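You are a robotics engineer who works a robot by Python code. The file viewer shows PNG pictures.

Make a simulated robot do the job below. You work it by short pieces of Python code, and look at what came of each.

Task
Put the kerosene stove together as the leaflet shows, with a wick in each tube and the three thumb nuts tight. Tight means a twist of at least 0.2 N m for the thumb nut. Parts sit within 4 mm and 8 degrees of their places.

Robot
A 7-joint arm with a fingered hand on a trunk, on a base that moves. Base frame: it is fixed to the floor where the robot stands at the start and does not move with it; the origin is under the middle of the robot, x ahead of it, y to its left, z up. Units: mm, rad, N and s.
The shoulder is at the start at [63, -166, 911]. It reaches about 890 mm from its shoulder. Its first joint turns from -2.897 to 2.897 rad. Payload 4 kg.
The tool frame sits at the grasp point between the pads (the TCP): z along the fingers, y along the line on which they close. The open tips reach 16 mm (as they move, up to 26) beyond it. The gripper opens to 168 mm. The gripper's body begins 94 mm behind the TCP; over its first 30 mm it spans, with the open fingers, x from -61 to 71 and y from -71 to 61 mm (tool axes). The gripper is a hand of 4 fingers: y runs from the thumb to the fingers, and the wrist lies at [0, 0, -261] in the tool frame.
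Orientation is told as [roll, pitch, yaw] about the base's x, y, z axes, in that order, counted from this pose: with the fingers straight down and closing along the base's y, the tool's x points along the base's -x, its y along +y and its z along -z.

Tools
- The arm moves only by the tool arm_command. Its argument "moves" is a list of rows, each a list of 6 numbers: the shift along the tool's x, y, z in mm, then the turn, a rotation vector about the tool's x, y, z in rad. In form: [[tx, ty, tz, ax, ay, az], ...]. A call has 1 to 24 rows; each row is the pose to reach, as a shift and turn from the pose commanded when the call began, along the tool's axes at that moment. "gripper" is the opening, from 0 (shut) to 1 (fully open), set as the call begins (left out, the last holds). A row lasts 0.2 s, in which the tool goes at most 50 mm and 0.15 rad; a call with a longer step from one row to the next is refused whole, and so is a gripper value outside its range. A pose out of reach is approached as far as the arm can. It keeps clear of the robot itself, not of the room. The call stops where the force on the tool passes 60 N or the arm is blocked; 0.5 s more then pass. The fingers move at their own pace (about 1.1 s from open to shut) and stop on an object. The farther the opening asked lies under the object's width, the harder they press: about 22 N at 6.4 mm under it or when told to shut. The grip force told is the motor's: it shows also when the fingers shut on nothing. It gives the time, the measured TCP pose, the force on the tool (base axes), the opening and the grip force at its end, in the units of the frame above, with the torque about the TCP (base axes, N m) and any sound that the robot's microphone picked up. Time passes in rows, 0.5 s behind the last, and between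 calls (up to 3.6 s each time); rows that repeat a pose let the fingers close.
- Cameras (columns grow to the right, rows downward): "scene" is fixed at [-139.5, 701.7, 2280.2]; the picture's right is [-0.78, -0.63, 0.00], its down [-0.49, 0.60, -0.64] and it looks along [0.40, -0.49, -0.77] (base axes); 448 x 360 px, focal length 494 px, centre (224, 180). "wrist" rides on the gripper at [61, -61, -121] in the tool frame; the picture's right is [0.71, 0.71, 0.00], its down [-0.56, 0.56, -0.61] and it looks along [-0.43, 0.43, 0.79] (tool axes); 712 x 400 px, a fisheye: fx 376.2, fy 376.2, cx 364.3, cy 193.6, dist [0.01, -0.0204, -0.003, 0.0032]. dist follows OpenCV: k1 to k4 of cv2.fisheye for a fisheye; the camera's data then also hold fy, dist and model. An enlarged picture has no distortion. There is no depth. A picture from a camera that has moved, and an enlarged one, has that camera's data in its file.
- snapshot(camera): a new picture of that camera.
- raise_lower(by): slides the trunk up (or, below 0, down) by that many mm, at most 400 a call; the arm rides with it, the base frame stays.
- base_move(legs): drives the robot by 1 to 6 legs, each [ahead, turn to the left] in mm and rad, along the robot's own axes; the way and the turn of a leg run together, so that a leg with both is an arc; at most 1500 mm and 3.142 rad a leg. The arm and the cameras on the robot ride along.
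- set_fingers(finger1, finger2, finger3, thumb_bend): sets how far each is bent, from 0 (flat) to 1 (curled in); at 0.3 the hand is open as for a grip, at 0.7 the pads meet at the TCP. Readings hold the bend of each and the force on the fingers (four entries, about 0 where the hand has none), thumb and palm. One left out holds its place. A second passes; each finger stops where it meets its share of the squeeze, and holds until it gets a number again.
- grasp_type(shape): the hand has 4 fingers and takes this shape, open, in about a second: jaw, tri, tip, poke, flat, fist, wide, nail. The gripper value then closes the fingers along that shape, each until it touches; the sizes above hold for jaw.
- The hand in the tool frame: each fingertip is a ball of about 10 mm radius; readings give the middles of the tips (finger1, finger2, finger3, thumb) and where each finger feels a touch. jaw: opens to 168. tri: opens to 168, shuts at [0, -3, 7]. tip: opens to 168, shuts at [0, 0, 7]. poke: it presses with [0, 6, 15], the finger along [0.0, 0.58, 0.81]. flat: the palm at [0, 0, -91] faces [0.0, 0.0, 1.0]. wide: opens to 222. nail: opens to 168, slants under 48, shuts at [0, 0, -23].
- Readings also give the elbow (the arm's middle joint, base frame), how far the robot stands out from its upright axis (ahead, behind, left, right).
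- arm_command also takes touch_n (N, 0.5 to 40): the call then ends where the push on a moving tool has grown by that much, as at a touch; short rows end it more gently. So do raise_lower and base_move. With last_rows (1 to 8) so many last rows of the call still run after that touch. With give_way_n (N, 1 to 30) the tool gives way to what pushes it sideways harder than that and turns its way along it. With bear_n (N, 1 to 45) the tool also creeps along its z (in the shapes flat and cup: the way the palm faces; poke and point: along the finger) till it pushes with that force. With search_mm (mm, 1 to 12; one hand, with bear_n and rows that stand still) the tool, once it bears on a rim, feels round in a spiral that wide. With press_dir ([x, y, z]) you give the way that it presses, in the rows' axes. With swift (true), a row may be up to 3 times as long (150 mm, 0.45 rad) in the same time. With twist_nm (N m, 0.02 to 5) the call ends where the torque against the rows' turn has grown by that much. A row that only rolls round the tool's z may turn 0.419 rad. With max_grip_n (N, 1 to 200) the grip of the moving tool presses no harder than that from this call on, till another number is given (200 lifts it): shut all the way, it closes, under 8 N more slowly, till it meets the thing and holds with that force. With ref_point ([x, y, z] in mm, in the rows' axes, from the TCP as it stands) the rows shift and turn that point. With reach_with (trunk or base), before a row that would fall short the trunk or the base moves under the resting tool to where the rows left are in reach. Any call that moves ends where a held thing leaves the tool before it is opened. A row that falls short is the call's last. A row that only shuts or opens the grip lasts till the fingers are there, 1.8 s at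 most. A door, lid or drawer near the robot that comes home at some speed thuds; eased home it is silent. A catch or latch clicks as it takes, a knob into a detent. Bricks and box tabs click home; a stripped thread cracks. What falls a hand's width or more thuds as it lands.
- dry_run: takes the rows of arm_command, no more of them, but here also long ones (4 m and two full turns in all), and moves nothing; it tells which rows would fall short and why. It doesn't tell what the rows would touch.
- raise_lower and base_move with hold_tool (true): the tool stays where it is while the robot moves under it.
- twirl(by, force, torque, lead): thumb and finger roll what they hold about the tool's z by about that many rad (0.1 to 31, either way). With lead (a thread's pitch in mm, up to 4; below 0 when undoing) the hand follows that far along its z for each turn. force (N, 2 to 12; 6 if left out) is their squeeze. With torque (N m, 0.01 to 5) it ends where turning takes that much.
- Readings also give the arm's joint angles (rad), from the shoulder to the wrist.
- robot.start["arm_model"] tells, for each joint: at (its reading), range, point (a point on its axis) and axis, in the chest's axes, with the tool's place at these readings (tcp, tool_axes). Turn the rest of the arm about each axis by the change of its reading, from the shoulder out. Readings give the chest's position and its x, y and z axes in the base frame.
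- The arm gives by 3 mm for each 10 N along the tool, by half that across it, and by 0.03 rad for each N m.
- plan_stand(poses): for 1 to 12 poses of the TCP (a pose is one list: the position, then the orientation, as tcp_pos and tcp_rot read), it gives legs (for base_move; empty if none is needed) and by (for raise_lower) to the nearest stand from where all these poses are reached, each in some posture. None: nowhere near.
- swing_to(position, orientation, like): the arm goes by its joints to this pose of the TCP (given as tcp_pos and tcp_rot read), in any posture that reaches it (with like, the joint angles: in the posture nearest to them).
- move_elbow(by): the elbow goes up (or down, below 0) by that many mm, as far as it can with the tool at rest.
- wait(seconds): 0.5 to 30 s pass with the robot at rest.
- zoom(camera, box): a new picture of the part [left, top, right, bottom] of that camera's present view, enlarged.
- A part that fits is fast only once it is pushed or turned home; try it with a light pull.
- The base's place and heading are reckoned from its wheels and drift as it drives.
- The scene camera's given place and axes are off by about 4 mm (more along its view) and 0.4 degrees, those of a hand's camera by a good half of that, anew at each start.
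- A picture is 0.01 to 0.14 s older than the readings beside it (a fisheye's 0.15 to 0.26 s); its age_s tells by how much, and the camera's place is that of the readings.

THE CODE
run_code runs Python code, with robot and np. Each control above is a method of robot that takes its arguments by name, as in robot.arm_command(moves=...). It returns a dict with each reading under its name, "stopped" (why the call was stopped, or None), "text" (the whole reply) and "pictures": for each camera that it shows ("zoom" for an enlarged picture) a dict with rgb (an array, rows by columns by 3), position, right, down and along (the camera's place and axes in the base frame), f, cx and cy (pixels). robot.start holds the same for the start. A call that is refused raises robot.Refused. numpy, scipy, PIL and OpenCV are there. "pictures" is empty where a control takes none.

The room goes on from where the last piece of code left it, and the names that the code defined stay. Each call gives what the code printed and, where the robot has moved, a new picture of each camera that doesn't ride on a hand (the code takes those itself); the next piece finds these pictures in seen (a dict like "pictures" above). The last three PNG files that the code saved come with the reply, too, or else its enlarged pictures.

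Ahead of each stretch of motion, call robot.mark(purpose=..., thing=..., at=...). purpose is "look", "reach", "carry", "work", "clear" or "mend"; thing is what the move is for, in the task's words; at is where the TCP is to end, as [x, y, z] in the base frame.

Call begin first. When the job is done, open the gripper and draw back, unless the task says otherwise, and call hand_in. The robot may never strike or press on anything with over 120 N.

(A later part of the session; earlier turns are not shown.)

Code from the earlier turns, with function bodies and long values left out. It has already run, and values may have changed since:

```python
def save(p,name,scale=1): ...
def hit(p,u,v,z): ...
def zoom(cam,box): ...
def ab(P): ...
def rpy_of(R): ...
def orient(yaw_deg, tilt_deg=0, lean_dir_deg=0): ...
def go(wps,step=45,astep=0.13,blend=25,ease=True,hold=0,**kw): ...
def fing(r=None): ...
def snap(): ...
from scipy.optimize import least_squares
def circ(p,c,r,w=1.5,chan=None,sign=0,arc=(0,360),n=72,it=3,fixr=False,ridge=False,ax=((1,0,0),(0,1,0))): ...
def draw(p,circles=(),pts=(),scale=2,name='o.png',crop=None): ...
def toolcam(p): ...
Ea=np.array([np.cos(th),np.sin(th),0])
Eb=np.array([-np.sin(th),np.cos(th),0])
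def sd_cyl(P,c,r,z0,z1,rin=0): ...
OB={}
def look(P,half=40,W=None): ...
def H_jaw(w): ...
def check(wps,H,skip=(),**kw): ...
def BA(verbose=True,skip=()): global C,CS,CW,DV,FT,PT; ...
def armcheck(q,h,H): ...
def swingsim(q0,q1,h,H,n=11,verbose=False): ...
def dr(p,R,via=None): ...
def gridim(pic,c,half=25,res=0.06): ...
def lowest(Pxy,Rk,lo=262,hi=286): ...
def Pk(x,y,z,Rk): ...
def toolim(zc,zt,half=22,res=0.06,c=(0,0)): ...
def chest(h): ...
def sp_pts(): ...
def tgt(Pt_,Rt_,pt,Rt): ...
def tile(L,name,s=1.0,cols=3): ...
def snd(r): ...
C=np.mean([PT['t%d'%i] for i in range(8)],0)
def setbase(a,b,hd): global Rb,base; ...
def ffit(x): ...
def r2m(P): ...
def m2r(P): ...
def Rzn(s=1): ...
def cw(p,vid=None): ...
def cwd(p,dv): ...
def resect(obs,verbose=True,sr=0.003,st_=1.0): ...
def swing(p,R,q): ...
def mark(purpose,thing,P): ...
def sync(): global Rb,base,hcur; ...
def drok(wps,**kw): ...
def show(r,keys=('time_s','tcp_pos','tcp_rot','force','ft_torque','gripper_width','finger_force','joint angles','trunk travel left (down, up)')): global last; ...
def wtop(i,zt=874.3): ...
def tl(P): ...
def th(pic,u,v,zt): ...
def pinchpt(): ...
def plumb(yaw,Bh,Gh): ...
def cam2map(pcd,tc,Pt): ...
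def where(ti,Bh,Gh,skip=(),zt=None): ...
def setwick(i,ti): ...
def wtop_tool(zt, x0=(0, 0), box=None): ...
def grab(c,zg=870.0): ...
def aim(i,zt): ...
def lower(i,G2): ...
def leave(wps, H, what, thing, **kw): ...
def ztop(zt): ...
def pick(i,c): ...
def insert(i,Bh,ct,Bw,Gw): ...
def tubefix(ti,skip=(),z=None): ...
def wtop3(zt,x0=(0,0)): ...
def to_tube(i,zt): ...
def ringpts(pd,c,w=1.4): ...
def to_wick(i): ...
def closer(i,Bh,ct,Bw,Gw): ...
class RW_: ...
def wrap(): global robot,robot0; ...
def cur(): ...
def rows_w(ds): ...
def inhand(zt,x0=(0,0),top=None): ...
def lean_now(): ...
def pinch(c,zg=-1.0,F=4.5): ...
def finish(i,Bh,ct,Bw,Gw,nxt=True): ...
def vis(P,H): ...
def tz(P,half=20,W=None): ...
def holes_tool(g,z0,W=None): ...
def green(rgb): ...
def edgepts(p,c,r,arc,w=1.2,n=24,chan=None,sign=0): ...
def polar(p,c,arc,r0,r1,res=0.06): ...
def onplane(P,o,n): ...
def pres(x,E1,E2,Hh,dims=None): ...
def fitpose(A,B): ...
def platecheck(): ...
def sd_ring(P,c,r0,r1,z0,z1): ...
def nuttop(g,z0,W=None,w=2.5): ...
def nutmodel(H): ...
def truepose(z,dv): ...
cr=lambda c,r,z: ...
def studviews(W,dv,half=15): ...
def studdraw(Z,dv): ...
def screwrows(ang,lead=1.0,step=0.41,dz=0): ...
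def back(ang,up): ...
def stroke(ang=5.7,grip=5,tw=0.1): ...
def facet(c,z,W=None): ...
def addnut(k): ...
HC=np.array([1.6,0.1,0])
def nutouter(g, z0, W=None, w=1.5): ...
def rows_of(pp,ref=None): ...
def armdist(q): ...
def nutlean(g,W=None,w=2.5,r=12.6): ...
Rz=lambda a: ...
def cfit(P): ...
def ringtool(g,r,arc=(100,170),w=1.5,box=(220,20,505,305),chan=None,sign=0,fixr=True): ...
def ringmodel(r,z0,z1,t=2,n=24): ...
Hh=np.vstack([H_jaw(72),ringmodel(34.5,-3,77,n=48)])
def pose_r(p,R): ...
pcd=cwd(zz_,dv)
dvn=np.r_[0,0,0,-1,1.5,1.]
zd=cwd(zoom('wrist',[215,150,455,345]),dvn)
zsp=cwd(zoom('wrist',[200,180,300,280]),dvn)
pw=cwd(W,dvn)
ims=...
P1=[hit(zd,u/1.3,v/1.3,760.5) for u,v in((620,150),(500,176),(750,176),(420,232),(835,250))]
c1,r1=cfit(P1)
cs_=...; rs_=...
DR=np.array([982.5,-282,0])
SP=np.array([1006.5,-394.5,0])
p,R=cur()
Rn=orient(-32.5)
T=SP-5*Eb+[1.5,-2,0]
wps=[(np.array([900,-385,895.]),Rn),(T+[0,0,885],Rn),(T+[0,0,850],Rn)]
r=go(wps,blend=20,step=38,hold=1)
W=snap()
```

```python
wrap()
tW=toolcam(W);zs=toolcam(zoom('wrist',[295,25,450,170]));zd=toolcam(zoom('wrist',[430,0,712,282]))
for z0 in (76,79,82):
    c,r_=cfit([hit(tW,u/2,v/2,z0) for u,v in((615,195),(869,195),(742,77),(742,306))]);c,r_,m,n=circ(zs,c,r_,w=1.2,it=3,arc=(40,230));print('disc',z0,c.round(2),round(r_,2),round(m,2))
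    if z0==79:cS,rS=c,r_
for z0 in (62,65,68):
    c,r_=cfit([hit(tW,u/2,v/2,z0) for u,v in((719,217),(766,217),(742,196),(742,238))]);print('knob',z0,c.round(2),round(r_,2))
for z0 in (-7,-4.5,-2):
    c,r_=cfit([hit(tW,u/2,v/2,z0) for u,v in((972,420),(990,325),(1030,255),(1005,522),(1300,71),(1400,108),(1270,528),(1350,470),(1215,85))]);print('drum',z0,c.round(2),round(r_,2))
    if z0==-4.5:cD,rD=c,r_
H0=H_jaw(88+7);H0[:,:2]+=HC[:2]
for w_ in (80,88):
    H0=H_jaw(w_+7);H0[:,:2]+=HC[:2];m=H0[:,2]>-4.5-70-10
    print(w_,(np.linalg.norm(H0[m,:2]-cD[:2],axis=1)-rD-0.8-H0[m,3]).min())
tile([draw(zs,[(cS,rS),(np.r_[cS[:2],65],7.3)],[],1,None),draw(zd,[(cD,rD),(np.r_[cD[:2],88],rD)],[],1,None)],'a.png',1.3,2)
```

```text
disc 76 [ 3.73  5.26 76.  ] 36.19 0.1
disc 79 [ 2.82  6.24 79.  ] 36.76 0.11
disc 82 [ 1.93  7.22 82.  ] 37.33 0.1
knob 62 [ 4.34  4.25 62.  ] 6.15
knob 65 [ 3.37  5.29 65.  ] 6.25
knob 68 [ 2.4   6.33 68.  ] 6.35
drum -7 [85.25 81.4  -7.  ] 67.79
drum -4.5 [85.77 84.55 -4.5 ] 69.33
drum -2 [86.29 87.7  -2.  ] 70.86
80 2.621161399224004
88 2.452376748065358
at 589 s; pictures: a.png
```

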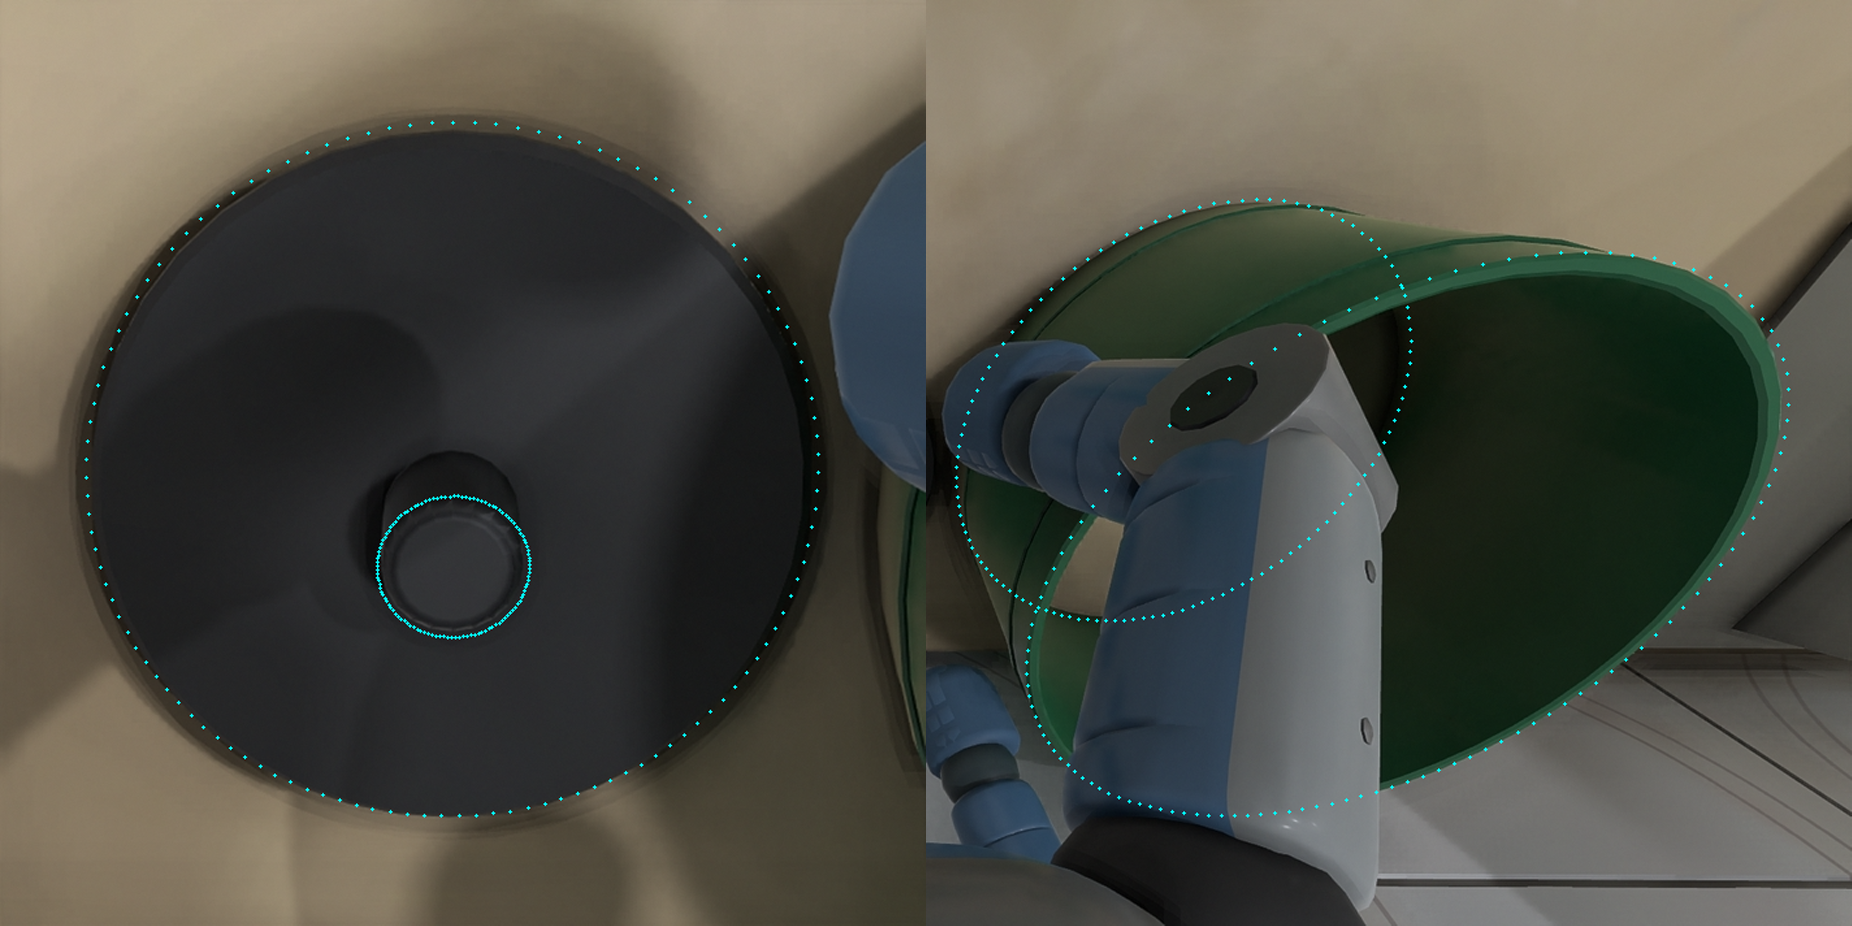

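```python
wrap()
p,R=cur();c=R@np.array([-0.8,0,0]);c[2]=0
r=robot.arm_command(moves=rows_w([c+[0,0,-d] for d in (8,18,28,38,48,56,61,65,67.5,69.5,71.5,73)]),touch_n=3);show(r);fing();print(r['text'].split('\n')[-1])
W=snap();save(W,'a.png',2)
```

```text
stopped: stopped in row 12: the force on the tool changed by as much  | time_s=593.5 tcp_po=[1009.9, -399.8, 777.8] tcp_ro=[-0.002, -0.001, -0.567] force=[-0.1, 0.1, 2.0] ft_tor=[0.02, -0.04, -0.03] grippe=88.0 finger=0.0 joint =[0.531, -0.154, 1.422, 0.508, 0.009, 1.21, -1.161] trunk =[-587.0, 3.0]
{'gripper_width': 88.0, 'finger_force': 0.0, 'shape': 'jaw', 'bend': [0.49, 0.49, 0.49, 0.49], 'finger forces': [0.0, 0.9, 0.0, 0.0, 0.0, 0.0], 'fingertips': [[52.3, 0.0, 5.9], [0.8, 53.1, 7.3], [-52.8, -0.1, 6.5], [0.1, -53.9, 5.6]], 'touch': [None, [0.8, 57.3, 17.7], None, None]}
stopped in row 12: the force on the tool changed by as much as was asked; the commanded pose now lies on the row's line, as far along as the tool got
at 594 s; pictures: scene, a.png
```

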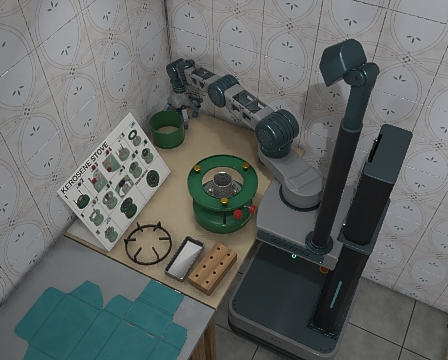

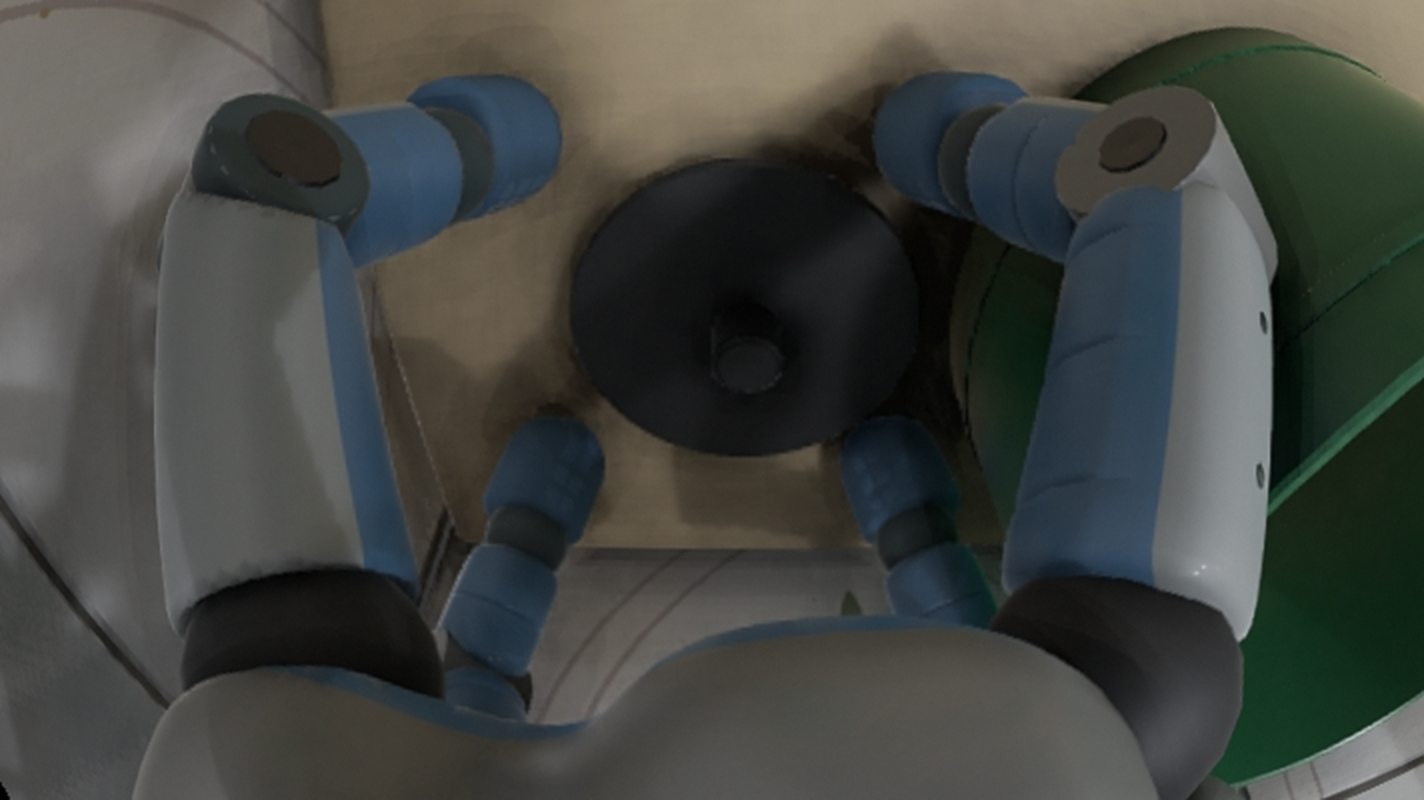

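```python
wrap()
tW=toolcam(W)
for z0 in (7,9.5,12):
    c,r_=cfit([hit(tW,u/2,v/2,z0) for u,v in((570,310),(918,310),(745,159),(745,456))]);print('disc',z0,c.round(2),round(r_,2))
r=robot.arm_command(moves=[[0.]*6]*4,gripper=0,max_grip_n=5,bear_n=2);show(r);fing()
W=snap();save(toolcam(zoom('wrist',[240,40,480,280])),'a.png',1.4)
```

```text
disc 7 [5.51 2.56 7.  ] 35.14
disc 9.5 [4.37 3.78 9.5 ] 35.85
disc 12 [ 3.24  4.99 12.  ] 36.55
stopped: None | time_s=595.5 tcp_po=[1009.1, -398.6, 778.9] tcp_ro=[-0.003, -0.003, -0.568] force=[0.9, -0.9, 4.1] ft_tor=[0.05, -0.02, -0.01] grippe=67.5 finger=5.1 joint =[0.538, -0.162, 1.412, 0.525, 0.01, 1.203, -1.161] trunk =[-587.0, 3.0]
{'gripper_width': 67.5, 'finger_force': 5.1, 'shape': 'jaw', 'bend': [0.54, 0.53, 0.55, 0.54], 'finger forces': [3.5, 4.6, 3.9, 0.0, 1.9, 0.0], 'fingertips': [[43.5, 0.1, 5.5], [-0.8, 46.3, 6.6], [-41.8, -0.3, 6.2], [0.1, -39.6, 6.2]], 'touch': [[37.4, 1.1, 11.0], [0.9, 39.6, 10.8], [-35.5, 1.0, 10.3], [1.1, -33.7, 10.3]]}
at 596 s; pictures: scene, a.png
```

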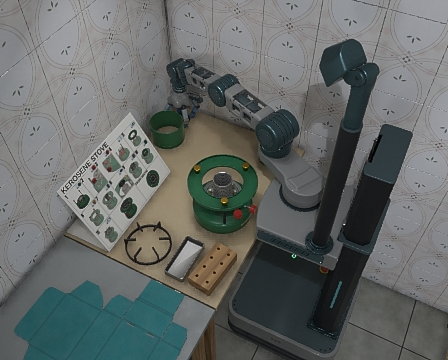

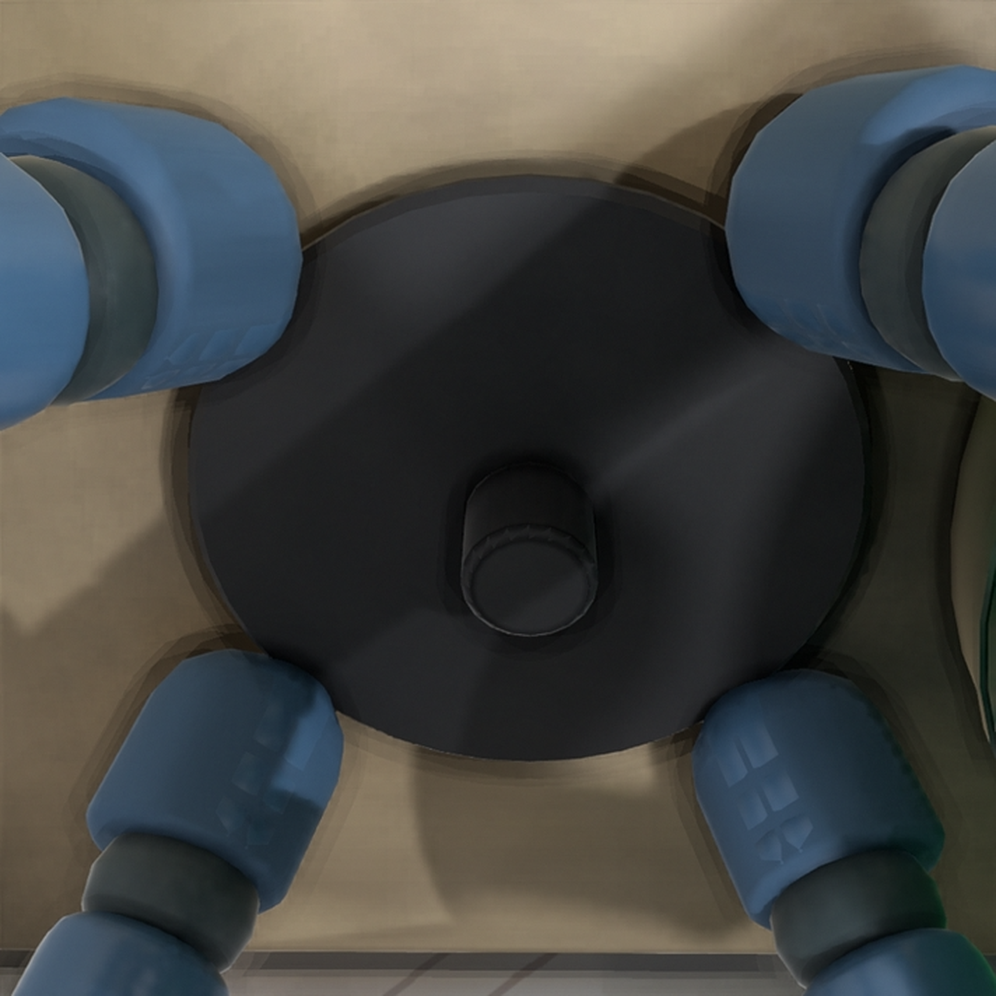

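```python
wrap()
mark('mend','flame spreader',cur()[0]-[0,0,1.5])
r=robot.arm_command(moves=[[0,0,0.8,0,0,0],[0,0,1.8,0,0,0],[0,0,2.6,0,0,0]],gripper=80/168);show(r);fing()
```

```text
stopped: None | time_s=597.9 tcp_po=[1008.6, -399.0, 777.7] tcp_ro=[-0.003, -0.001, -0.568] force=[0.3, 0.9, 4.5] ft_tor=[0.12, 0.13, -0.07] grippe=81.6 finger=0.0 joint =[0.536, -0.157, 1.417, 0.52, 0.007, 1.204, -1.159] trunk =[-587.0, 3.0]
{'gripper_width': 81.6, 'finger_force': 0.0, 'shape': 'jaw', 'bend': [0.5, 0.51, 0.51, 0.51], 'finger forces': [4.1, 0.2, 0.6, 0.1, 0.0, 0.0], 'fingertips': [[52.5, -0.2, 7.6], [0.6, 49.4, 7.5], [-50.4, -0.3, 6.9], [-0.4, -49.6, 6.9]], 'touch': [[56.0, 0.9, 16.9], None, [-52.9, 1.4, 16.8], None]}
at 598 s; pictures: scene
```

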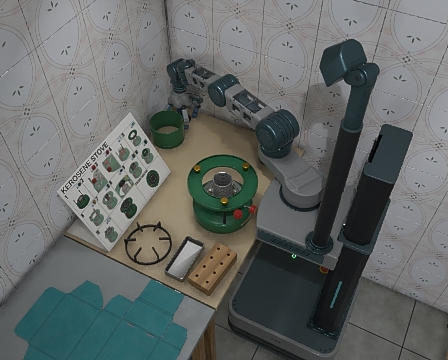

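```python
wrap()
r=robot.arm_command(moves=[[0.]*6]*3,gripper=0,max_grip_n=6);show(r);fing()
```

```text
stopped: None | time_s=599.1 tcp_po=[1007.1, -398.5, 778.4] tcp_ro=[-0.001, 0.004, -0.568] force=[-1.6, 0.2, 7.5] ft_tor=[0.12, 0.21, -0.05] grippe=70.3 finger=0.0 joint =[0.531, -0.15, 1.424, 0.508, 0.002, 1.215, -1.157] trunk =[-587.0, 3.0]
{'gripper_width': 70.3, 'finger_force': 0.0, 'shape': 'jaw', 'bend': [0.53, 0.53, 0.53, 0.53], 'finger forces': [5.5, 1.1, 0.8, 0.0, 0.3, 0.0], 'fingertips': [[46.7, 0.3, 6.9], [0.6, 46.2, 7.5], [-45.4, -1.1, 7.7], [0.0, -43.5, 6.7]], 'touch': [[47.9, 0.3, 16.9], [-1.9, 43.1, 14.3], [-44.2, 1.2, 14.9], [0.9, -36.8, 10.3]]}
at 599 s; pictures: scene
```

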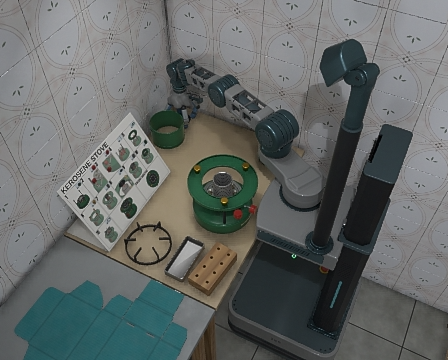

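```python
wrap()
r=robot.arm_command(moves=[[0.]*6]*3,gripper=0,max_grip_n=7);show(r);fing()
zs=toolcam(zoom('wrist',[240,40,480,280]));save(zs,'a.png',1.2)
```

```text
stopped: None | time_s=600.0 tcp_po=[1007.3, -398.6, 778.0] tcp_ro=[-0.002, 0.003, -0.564] force=[-2.3, 1.6, 5.9] ft_tor=[0.0, -0.03, 0.05] grippe=69.6 finger=5.3 joint =[0.525, -0.145, 1.429, 0.499, 0.002, 1.22, -1.161] trunk =[-587.0, 3.0]
{'gripper_width': 69.6, 'finger_force': 5.3, 'shape': 'jaw', 'bend': [0.53, 0.54, 0.54, 0.54], 'finger forces': [4.8, 5.1, 4.5, 0.0, 4.3, 0.0], 'fingertips': [[44.2, 0.2, 5.8], [0.0, 42.9, 6.5], [-43.0, 0.6, 6.3], [-0.1, -43.8, 5.4]], 'touch': [[37.9, 1.2, 9.4], [-1.4, 38.7, 10.1], [-36.9, 0.0, 9.7], [0.7, -35.6, 8.6]]}
at 600 s; pictures: scene, a.png
```

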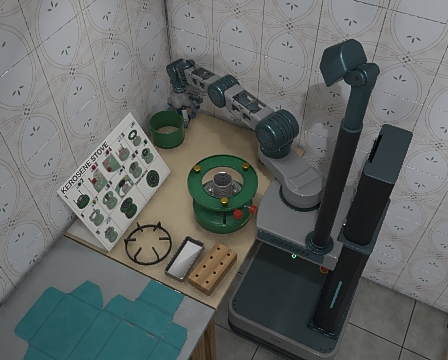

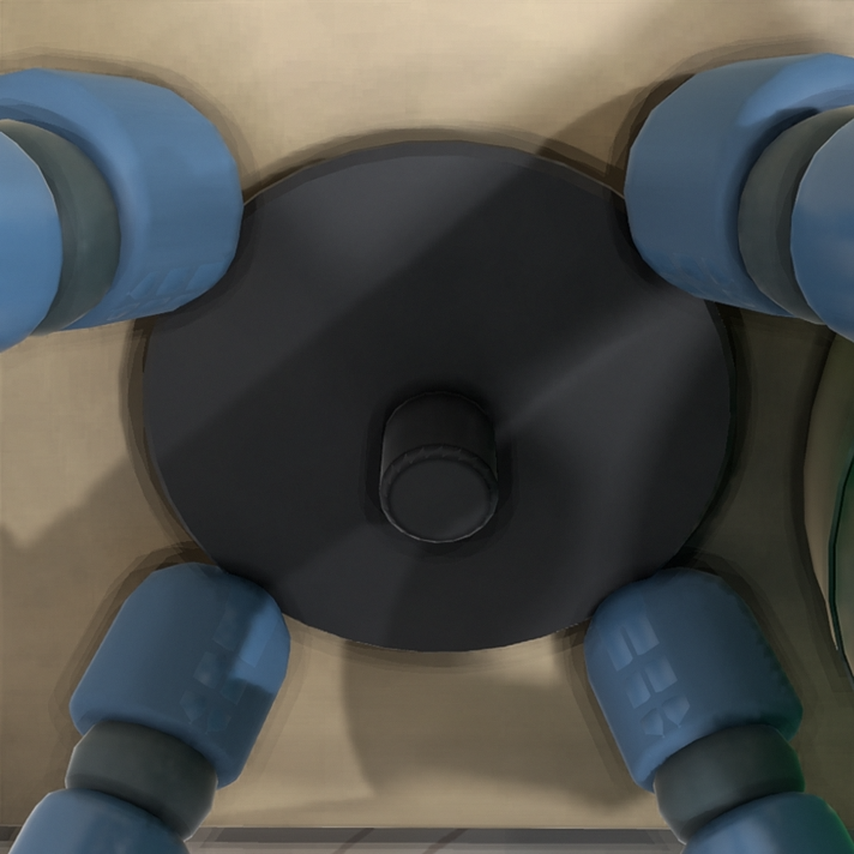

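```python
wrap()
mark('carry','flame spreader',np.r_[C[:2],953])
def disc(zs,g=(2.3,1.0,10.3)):
    E=np.vstack([edgepts(zs,g,36.3,a,2,14,chan=(1,0,0),sign=1) for a in((118,152),(195,245))])
    E2=edgepts(zs,np.array(g)+[0,0,3],36.3,(300,330),2,14,chan=(1,0,0),sign=1)
    s=least_squares(lambda x:np.r_[np.linalg.norm(E[:,:2]-x[:2],axis=1)-x[2],np.linalg.norm(E2[:,:2]-x[:2],axis=1)-x[2]],[*g[:2],36.3],loss='cauchy',f_scale=0.2);print('disc',s.x.round(2));return s.x
d0=disc(zs)
r=robot.arm_command(moves=rows_w([-Eb*k+[0,0,d] for k,d in((0,3),(1,7),(3,13),(4,18),(4,18),(4,18))]));show(r);fing()
zs=toolcam(zoom('wrist',[240,40,480,280]));d1=disc(zs);tile([draw(zs,[(np.r_[d1[:2],10.3],d1[2])],[],1,None)],'a.png',1.2)
```

```text
disc [ 2.95 -0.45 36.25]
stopped: stopped in row 5: the held thing left the tool; the commande | time_s=601.2 tcp_po=[1010.1, -401.9, 787.4] tcp_ro=[-0.004, 0.004, -0.565] force=[0.2, 0.2, 0.1] ft_tor=[-0.01, 0.0, 0.01] grippe=51.4 finger=7.5 joint =[0.524, -0.138, 1.412, 0.494, 0.005, 1.237, -1.168] trunk =[-586.0, 4.0]
{'gripper_width': 51.4, 'finger_force': 7.5, 'shape': 'jaw', 'bend': [0.62, 0.62, 0.62, 0.58], 'finger forces': [0.1, 0.0, 0.0, 0.1, 0.0, 0.0], 'fingertips': [[28.2, -0.1, 2.5], [0.2, 29.1, 3.7], [-27.0, 0.5, 3.8], [0.4, -29.4, 4.1]]}
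disc [ 1.41  1.14 35.42]
at 601 s; pictures: scene, a.png
```

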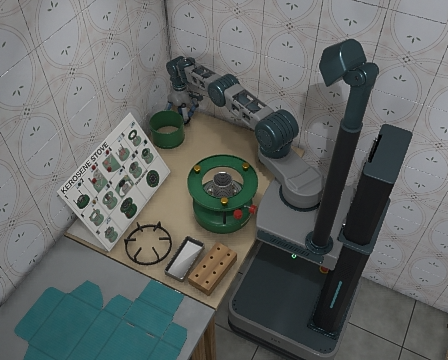

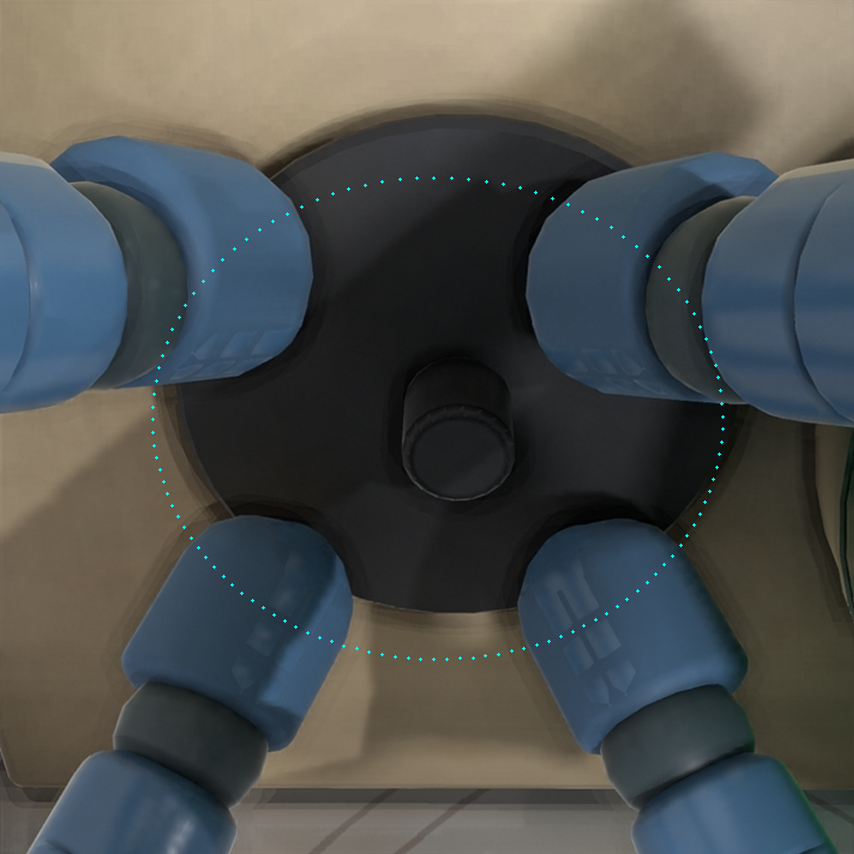

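```python
wrap()
r=robot.snapshot(camera='wrist');print(r['text'][:900])
zs=toolcam(zoom('wrist',[240,40,480,280]));save(zs,'a.png',1.4)
```

```text
taken
at 602 s; pictures: a.png
```

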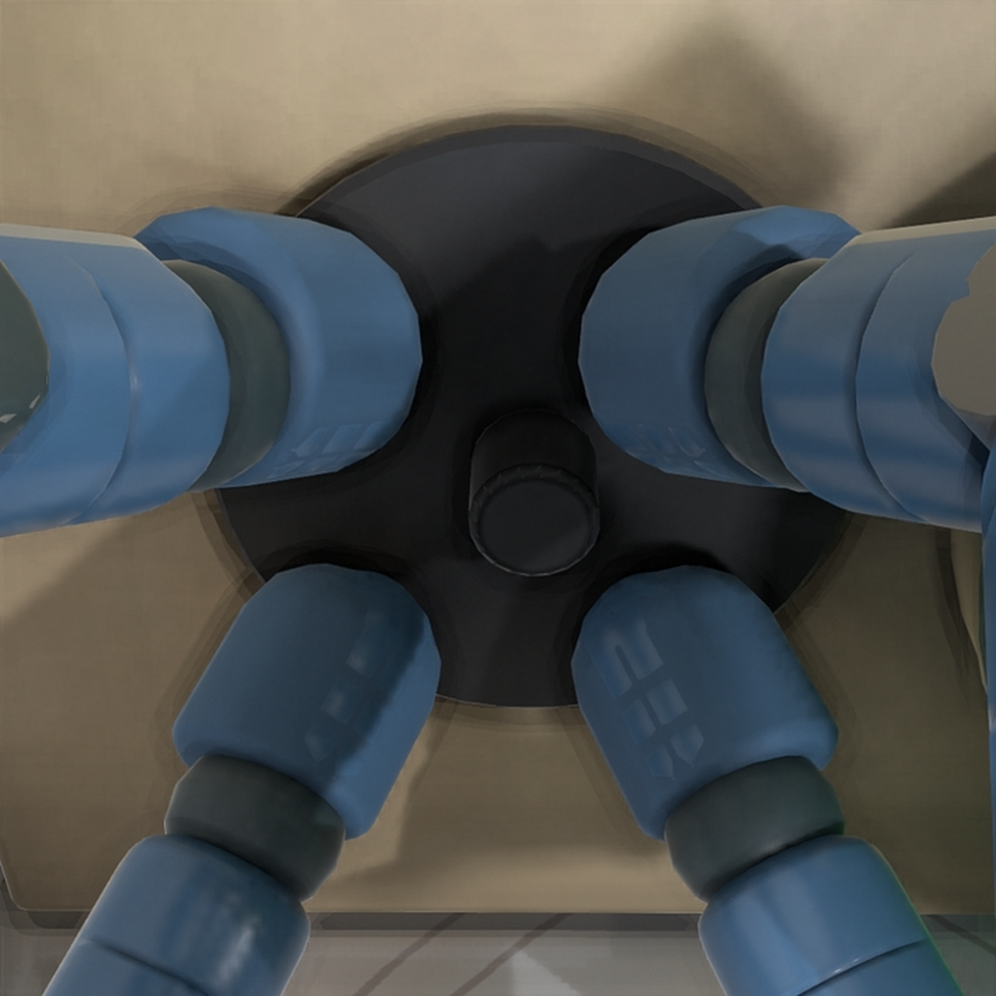

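```python
wrap()
r=robot.wait(seconds=0.5);show(r);fing()
zs=toolcam(zoom('wrist',[240,40,480,280]))
for z0 in (4,5.5,7):
    c,r_=cfit([hit(zs,u/1.4,v/1.4,z0) for u,v in((469,520),(600,520),(535,465),(535,576))]);print('knob',z0,c.round(2),round(r_,2))
for z0 in (18,19.5,21):
    c,r_=cfit([hit(zs,u/1.4,v/1.4,z0) for u,v in((218,495),(530,706),(440,692),(845,520),(780,610),(520,142),(330,208),(700,190))]);print('disc',z0,c.round(2),round(r_,2))
    c,r_=cfit([hit(zs,u/1.4,v/1.4,z0) for u,v in((471,455),(594,455),(532,408))]);print('  knob foot',z0,c.round(2),round(r_,2))
```

```text
stopped: None | time_s=602.7 tcp_po=[1010.2, -401.8, 787.8] tcp_ro=[-0.004, 0.002, -0.565] force=[0.1, 1.3, 1.2] ft_tor=[-0.02, 0.02, 0.05] grippe=11.0 finger=0.2 joint =[0.524, -0.14, 1.412, 0.496, 0.005, 1.237, -1.168] trunk =[-586.0, 4.0]
{'gripper_width': 11.0, 'finger_force': 0.2, 'shape': 'jaw', 'bend': [0.66, 0.67, 0.67, 0.68], 'finger forces': [0.8, 2.1, 0.0, 0.0, 0.6, 0.0], 'fingertips': [[17.0, -0.2, 7.3], [-0.2, 15.7, 7.5], [-14.6, 0.0, 6.8], [0.7, -15.7, 7.2]], 'touch': [[8.8, 1.0, 7.6], [-0.1, 12.2, 14.1], None, [1.3, -6.0, 6.8]]}
knob 4 [ 6.67 -0.62  4.  ] 6.71
knob 5.5 [5.99 0.09 5.5 ] 6.79
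knob 7 [5.3 0.8 7. ] 6.88
disc 18 [ 5.69  0.68 18.  ] 35.35
  knob foot 18 [ 5.58  0.31 18.  ] 6.84
disc 19.5 [ 5.06  1.32 19.5 ] 35.74
  knob foot 19.5 [ 4.96  0.95 19.5 ] 6.91
disc 21 [ 4.44  1.97 21.  ] 36.13
  knob foot 21 [ 4.33  1.6  21.  ] 6.99
at 603 s; pictures: scene, 1704_zoom.png
```

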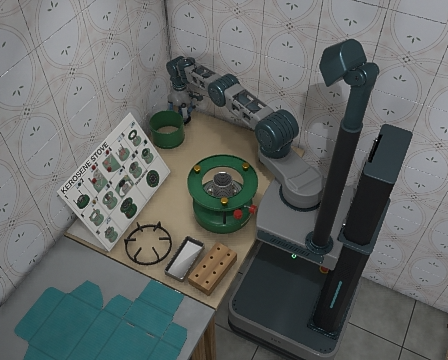

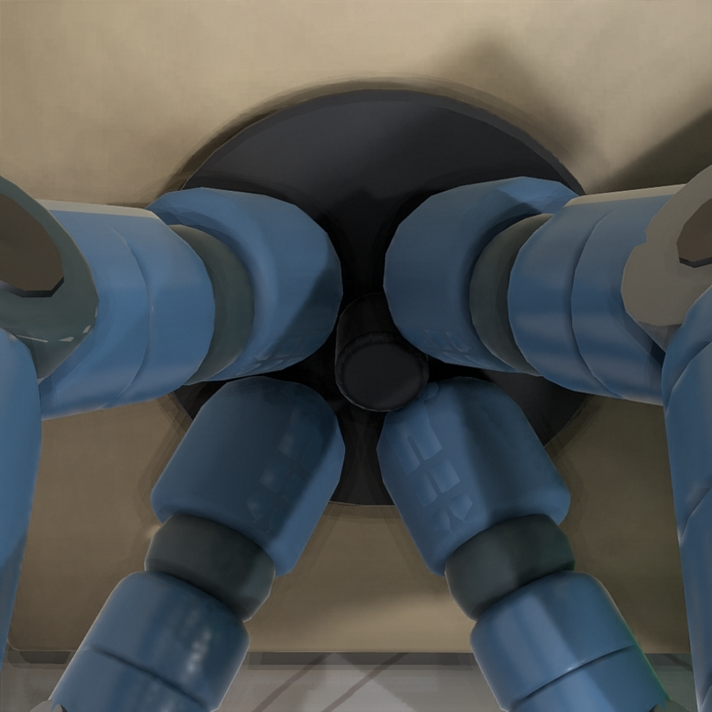

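```python
wrap()
mark('mend','flame spreader',cur()[0])
r=robot.arm_command(moves=[[0.]*6]*3,gripper=0,max_grip_n=7);show(r);fing()
zs=toolcam(zoom('wrist',[270,70,450,250]));save(zs,'a.png',1.4)
```

```text
stopped: None | time_s=603.8 tcp_po=[1010.1, -402.1, 787.7] tcp_ro=[-0.002, 0.002, -0.565] force=[-0.1, -0.2, 0.1] ft_tor=[0.0, -0.01, -0.01] grippe=7.6 finger=5.5 joint =[0.524, -0.138, 1.412, 0.496, 0.003, 1.237, -1.166] trunk =[-586.0, 4.0]
{'gripper_width': 7.6, 'finger_force': 5.5, 'shape': 'jaw', 'bend': [0.67, 0.67, 0.69, 0.69], 'finger forces': [5.5, 7.3, 4.2, 0.0, 6.4, 0.1], 'fingertips': [[17.0, 0.2, 6.7], [-0.1, 14.9, 6.9], [-11.8, 0.6, 6.1], [0.2, -13.6, 7.1]], 'touch': [[9.0, 1.1, 7.6], [1.0, 10.1, 9.5], [-5.2, -1.0, 6.6], [-0.5, -4.6, 6.5]]}
at 604 s; pictures: scene, a.png
```

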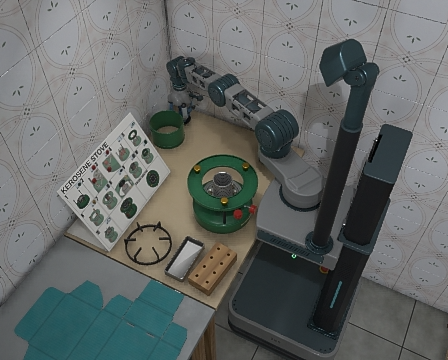

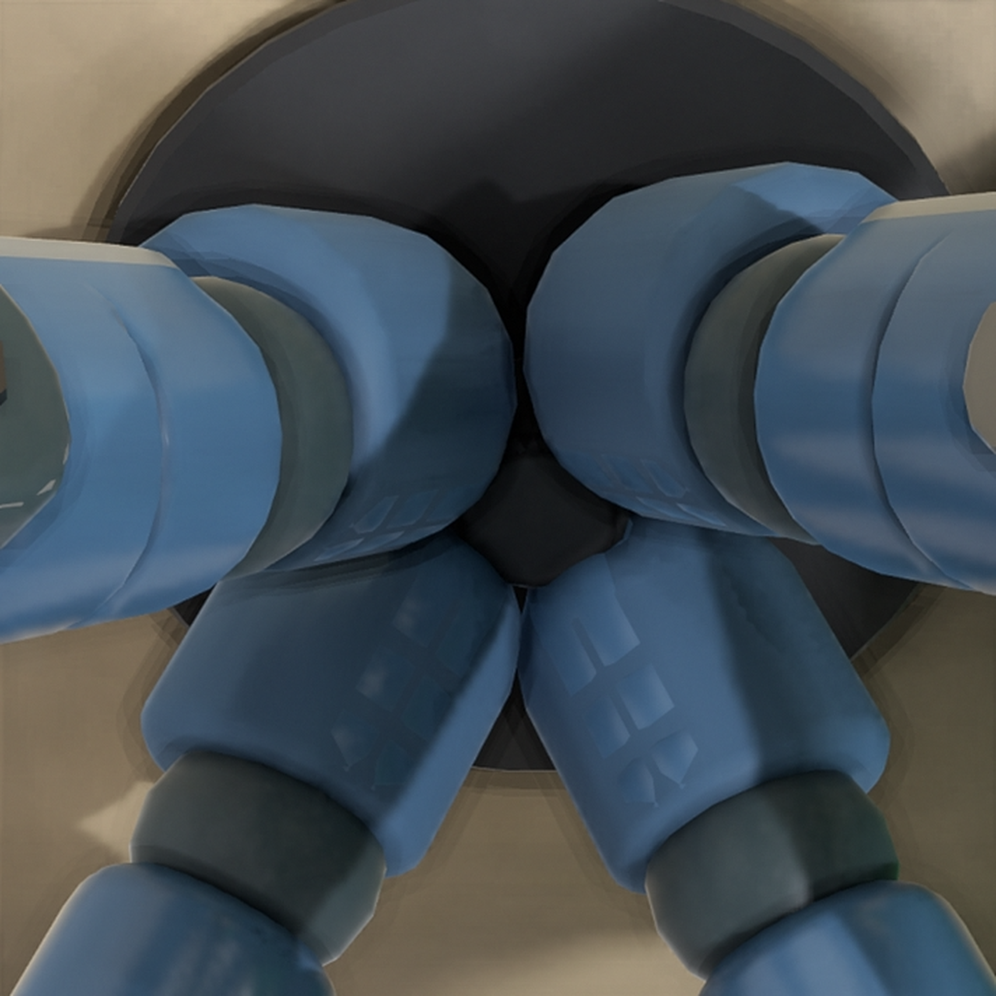

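```python
wrap()
mark('carry','flame spreader',np.r_[C[:2],960])
zs0=toolcam(zoom('wrist',[240,40,480,280]))
r=robot.arm_command(moves=rows_w([-Eb*k+[0,0,d] for k,d in((0,3),(1,7),(2,13),(3,18),(3,18),(3,18))]));show(r);fing()
zs=toolcam(zoom('wrist',[240,40,480,280]));tile([zs0,zs],'a.png',1.0)
```

```text
stopped: None | time_s=605.2 tcp_po=[1010.5, -403.3, 804.8] tcp_ro=[-0.004, 0.004, -0.565] force=[0.8, -0.8, -1.1] ft_tor=[0.01, -0.01, 0.02] grippe=7.6 finger=7.1 joint =[0.524, -0.133, 1.381, 0.496, 0.007, 1.271, -1.173] trunk =[-586.0, 4.0]
{'gripper_width': 7.6, 'finger_force': 7.1, 'shape': 'jaw', 'bend': [0.67, 0.67, 0.69, 0.69], 'finger forces': [6.5, 7.7, 5.8, 0.0, 7.3, 0.1], 'fingertips': [[17.0, 0.2, 6.7], [-0.1, 14.9, 6.9], [-11.8, 0.6, 6.1], [-0.1, -12.4, 6.4]], 'touch': [[10.5, 0.6, 7.3], [1.8, 7.6, 7.2], [-4.5, 1.1, 6.0], [-0.2, -6.0, 7.8]]}
at 605 s; pictures: scene, a.png
```

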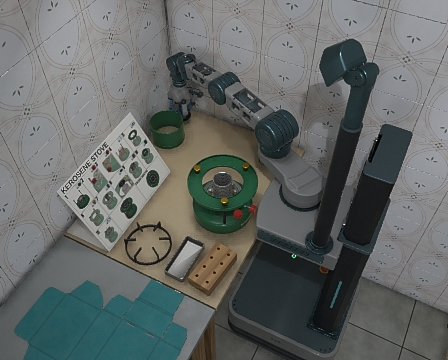

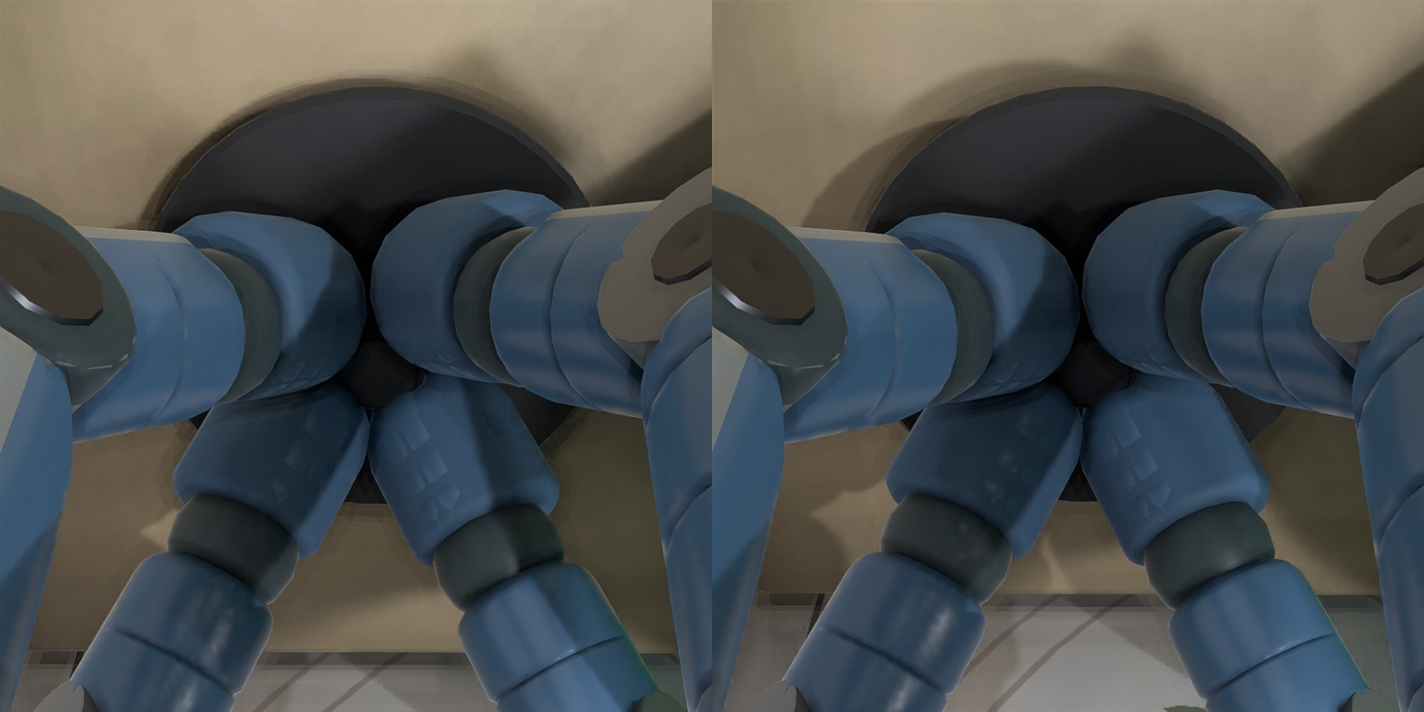

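```python
wrap();sync()
zs=toolcam(zoom('wrist',[240,40,480,280]))
for z0 in (18.5,19.5,20.5):
    E=np.vstack([edgepts(zs,(4,1.5,z0),36.3,a,2,14,chan=(1,0,0),sign=1) for a in((128,142),)]);E2=edgepts(zs,(4,1.5,z0+3),36.3,(275,355),2,20,chan=(1,0,0),sign=1)
    s=least_squares(lambda x:np.r_[np.linalg.norm(E[:,:2]-x[:2],axis=1)-x[2],np.linalg.norm(E2[:,:2]-x[:2],axis=1)-x[2]],[4,1.5,36.3],loss='cauchy',f_scale=0.2);print(z0,s.x.round(2))
SB=np.array([3.9,1.5,28.5]);ST=np.r_[C[:2]+[0.6,-1.25],940.5]
p,R=cur();Rs=orient(-32.5);T=np.r_[ST[:2]-(Rs@SB)[:2]+[1,-1.5],0]
wps=[(np.r_[p[:2]-8*Ea,890],R),(np.array([820,-345,915.]),R),(np.array([735,-290,1003.]),Rs),(T+[0,0,1003],Rs),(T+[0,0,982],Rs)]
Hh=np.vstack([H_jaw(15),ringmodel(36.5,18,29,t=5)+[2.3,1.5,0,0]])
drok(wps+[(T+[0,0,960],Rs)],blend=25);check(wps,Hh,blend=25,skip=('table',))
mark('carry','flame spreader',T+[0,0,962])
r=go(wps,blend=25,hold=1,step=38);fing();print(r['elbow'])
W=snap();save(W,'a.png',2)
```

```text
18.5 [ 4.55  0.83 37.16]
19.5 [ 4.47  0.96 37.01]
20.5 [ 4.9   0.59 36.22]
Traceback (most recent call last):
  File "code317", line 8, in <module>
    wps=[(np.r_[p[:2]-8*Ea,890],R),(np.array([820,-345,915.]),R),(np.array([735,-290,1003.]),Rs),(T+[0,0,1003],Rs),(T+[0,0,982],Rs)]
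                ~~~~~^~~~~
ValueError: operands could not be broadcast together with shapes (2,) (3,)
at 605 s; pictures: 1713_zoom.png
```

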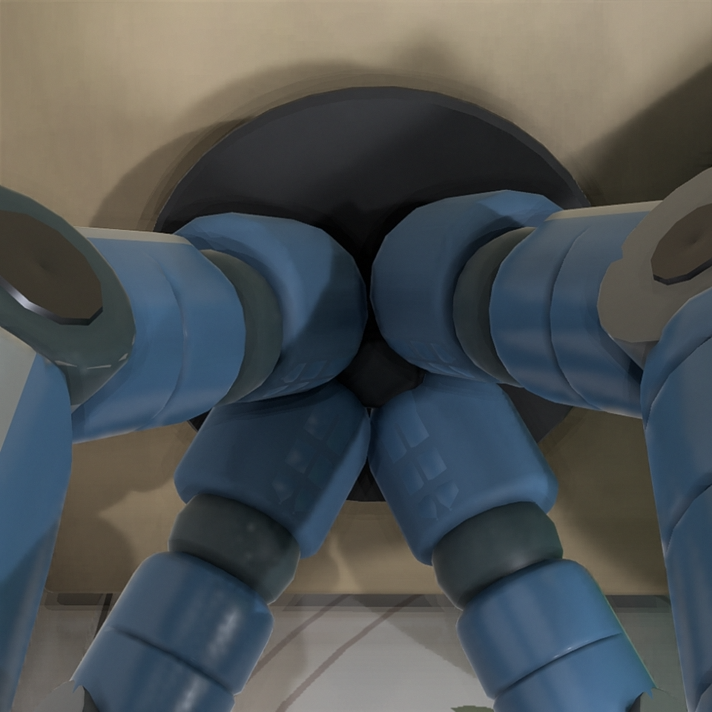

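```python
wrap();sync()
SB=np.array([4.2,1.2,28.5])
p,R=cur();Rs=orient(-32.5);T=np.r_[ST[:2]-(Rs@SB)[:2]+[1,-1.5],0]
wps=[(np.r_[(p-8*Ea-2*Eb)[:2],893],R),(np.array([820,-345,915.]),R),(np.array([735,-290,1003.]),Rs),(T+[0,0,1003],Rs),(T+[0,0,982],Rs)]
Hh=np.vstack([H_jaw(15),ringmodel(36.5,18,29,t=5)+[2.3,1.5,0,0]])
drok(wps+[(T+[0,0,960],Rs)],blend=22);check(wps,Hh,blend=22,skip=('table',))
mark('carry','flame spreader',T+[0,0,962])
r=go(wps,blend=22,hold=1,step=38);fing();print(r['elbow'])
W=snap();save(W,'a.png',2)
```

```text
[('sleeveI', (12.0, [564.0, -142.0, 982.0])), ('drum', (14.8, [1012.0, -406.0, 811.0])), ('wallR', (15.5, [1007.0, -409.0, 870.0])), ('plate', (38.0, [674.0, -237.0, 1003.0]))]
stopped: None | time_s=609.7 tcp_po=[561.3, -140.2, 983.4] tcp_ro=[-0.004, 0.002, -0.565] force=[0.6, 0.0, -1.5] ft_tor=[0.02, -0.02, 0.01] grippe=8.4 finger=6.7 joint =[0.602, -1.47, -0.344, 2.459, -0.003, 1.03, 0.096] trunk =[-586.0, 4.0]
{'gripper_width': 8.4, 'finger_force': 6.7, 'shape': 'jaw', 'bend': [0.67, 0.67, 0.69, 0.69], 'finger forces': [6.5, 8.6, 5.9, 0.0, 7.0, 0.0], 'fingertips': [[16.7, 0.4, 7.4], [-0.1, 14.9, 6.9], [-9.5, 0.7, 6.0], [-0.1, -12.4, 6.4]], 'touch': [[9.1, 1.4, 6.3], [0.6, 8.5, 7.8], [-4.9, 0.7, 5.4], [1.0, -5.6, 8.0]]}
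[441.0, -378.7, 1361.9]
at 610 s; pictures: scene, a.png
```

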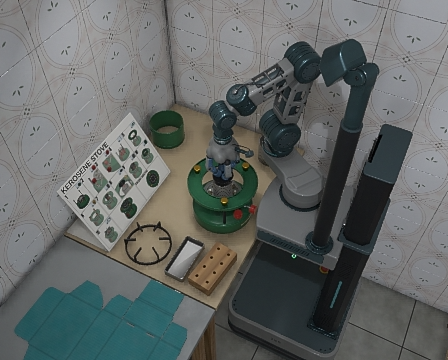

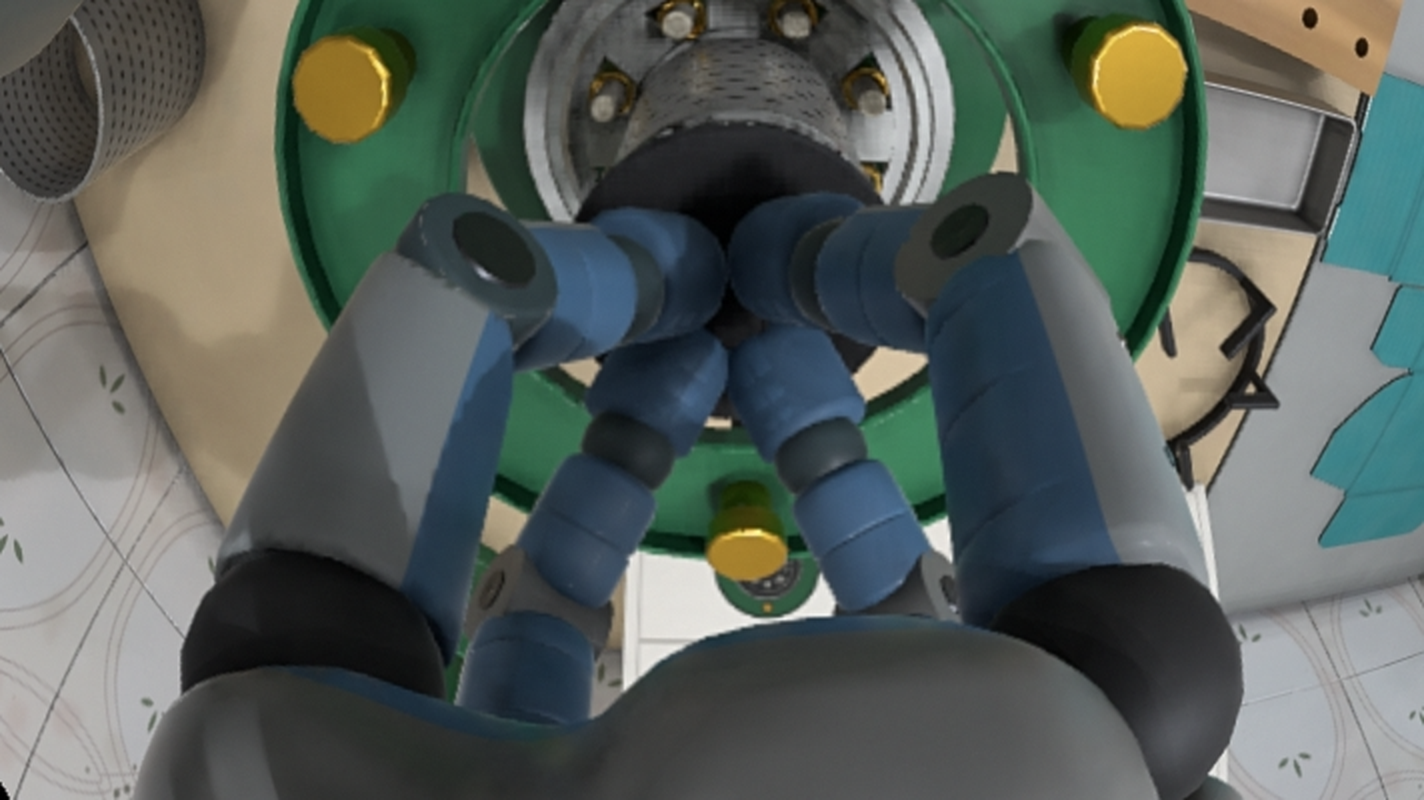

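```python
wrap();sync()
z_,dv,L_=tubefix(1,skip=(0,5,6,7))
def nutfix(W,dv,keys=('pA','pB','pC'),z=952.8):
    obs=[];ims=[]
    for k in keys:
        zn=look(np.r_[PT[k][:2],z],38,W);pcd=cwd(zn,dv);c,r_,m,n=circ(pcd,np.r_[PT[k][:2],z],11.6,w=2.5,it=4);print(k,(c-PT[k])[:2].round(2),round(r_,2),round(m,2))
        ims.append(draw(pcd,[(c,r_),(np.r_[PT[k][:2],927.8],9)],[],1,None))
    return ims
ims=nutfix(W,dv)
pt,Rt=truepose(z_,dv);print(pt,np.round(rpy_of(Rt),4),'spigot - sleeve top',(pt+Rt@SB-ST).round(2))
zs=toolcam(zoom('wrist',[250,0,480,230]))
ims.append(draw(zs,[(SB-[0,0,9],36.7),((ST-pt)@Rt,34.4),((np.r_[ST[:2],859.5]-pt)@Rt,34.4)]+[((PT['t%d'%i]-pt)@Rt,6) for i in range(1,5)],[],1,None))
tile(ims,'a.png',1,2)
```

```text
rims [0, 42, 51, 47, 54, 22, 0, 0] dv [ 0.1  0.1 -0.1] [-0.34  2.33  1.51] mad 0.3
pA [0.85 0.02] 12.82 0.13
pB [-0.37 -0.02] 12.64 0.09
pC [0.38 1.3 ] 11.64 0.18
[ 561.99 -141.18  984.41] [-0.    0.   -0.57] spigot - sleeve top [-1.32 -1.16 15.41]
at 610 s; pictures: a.png
```

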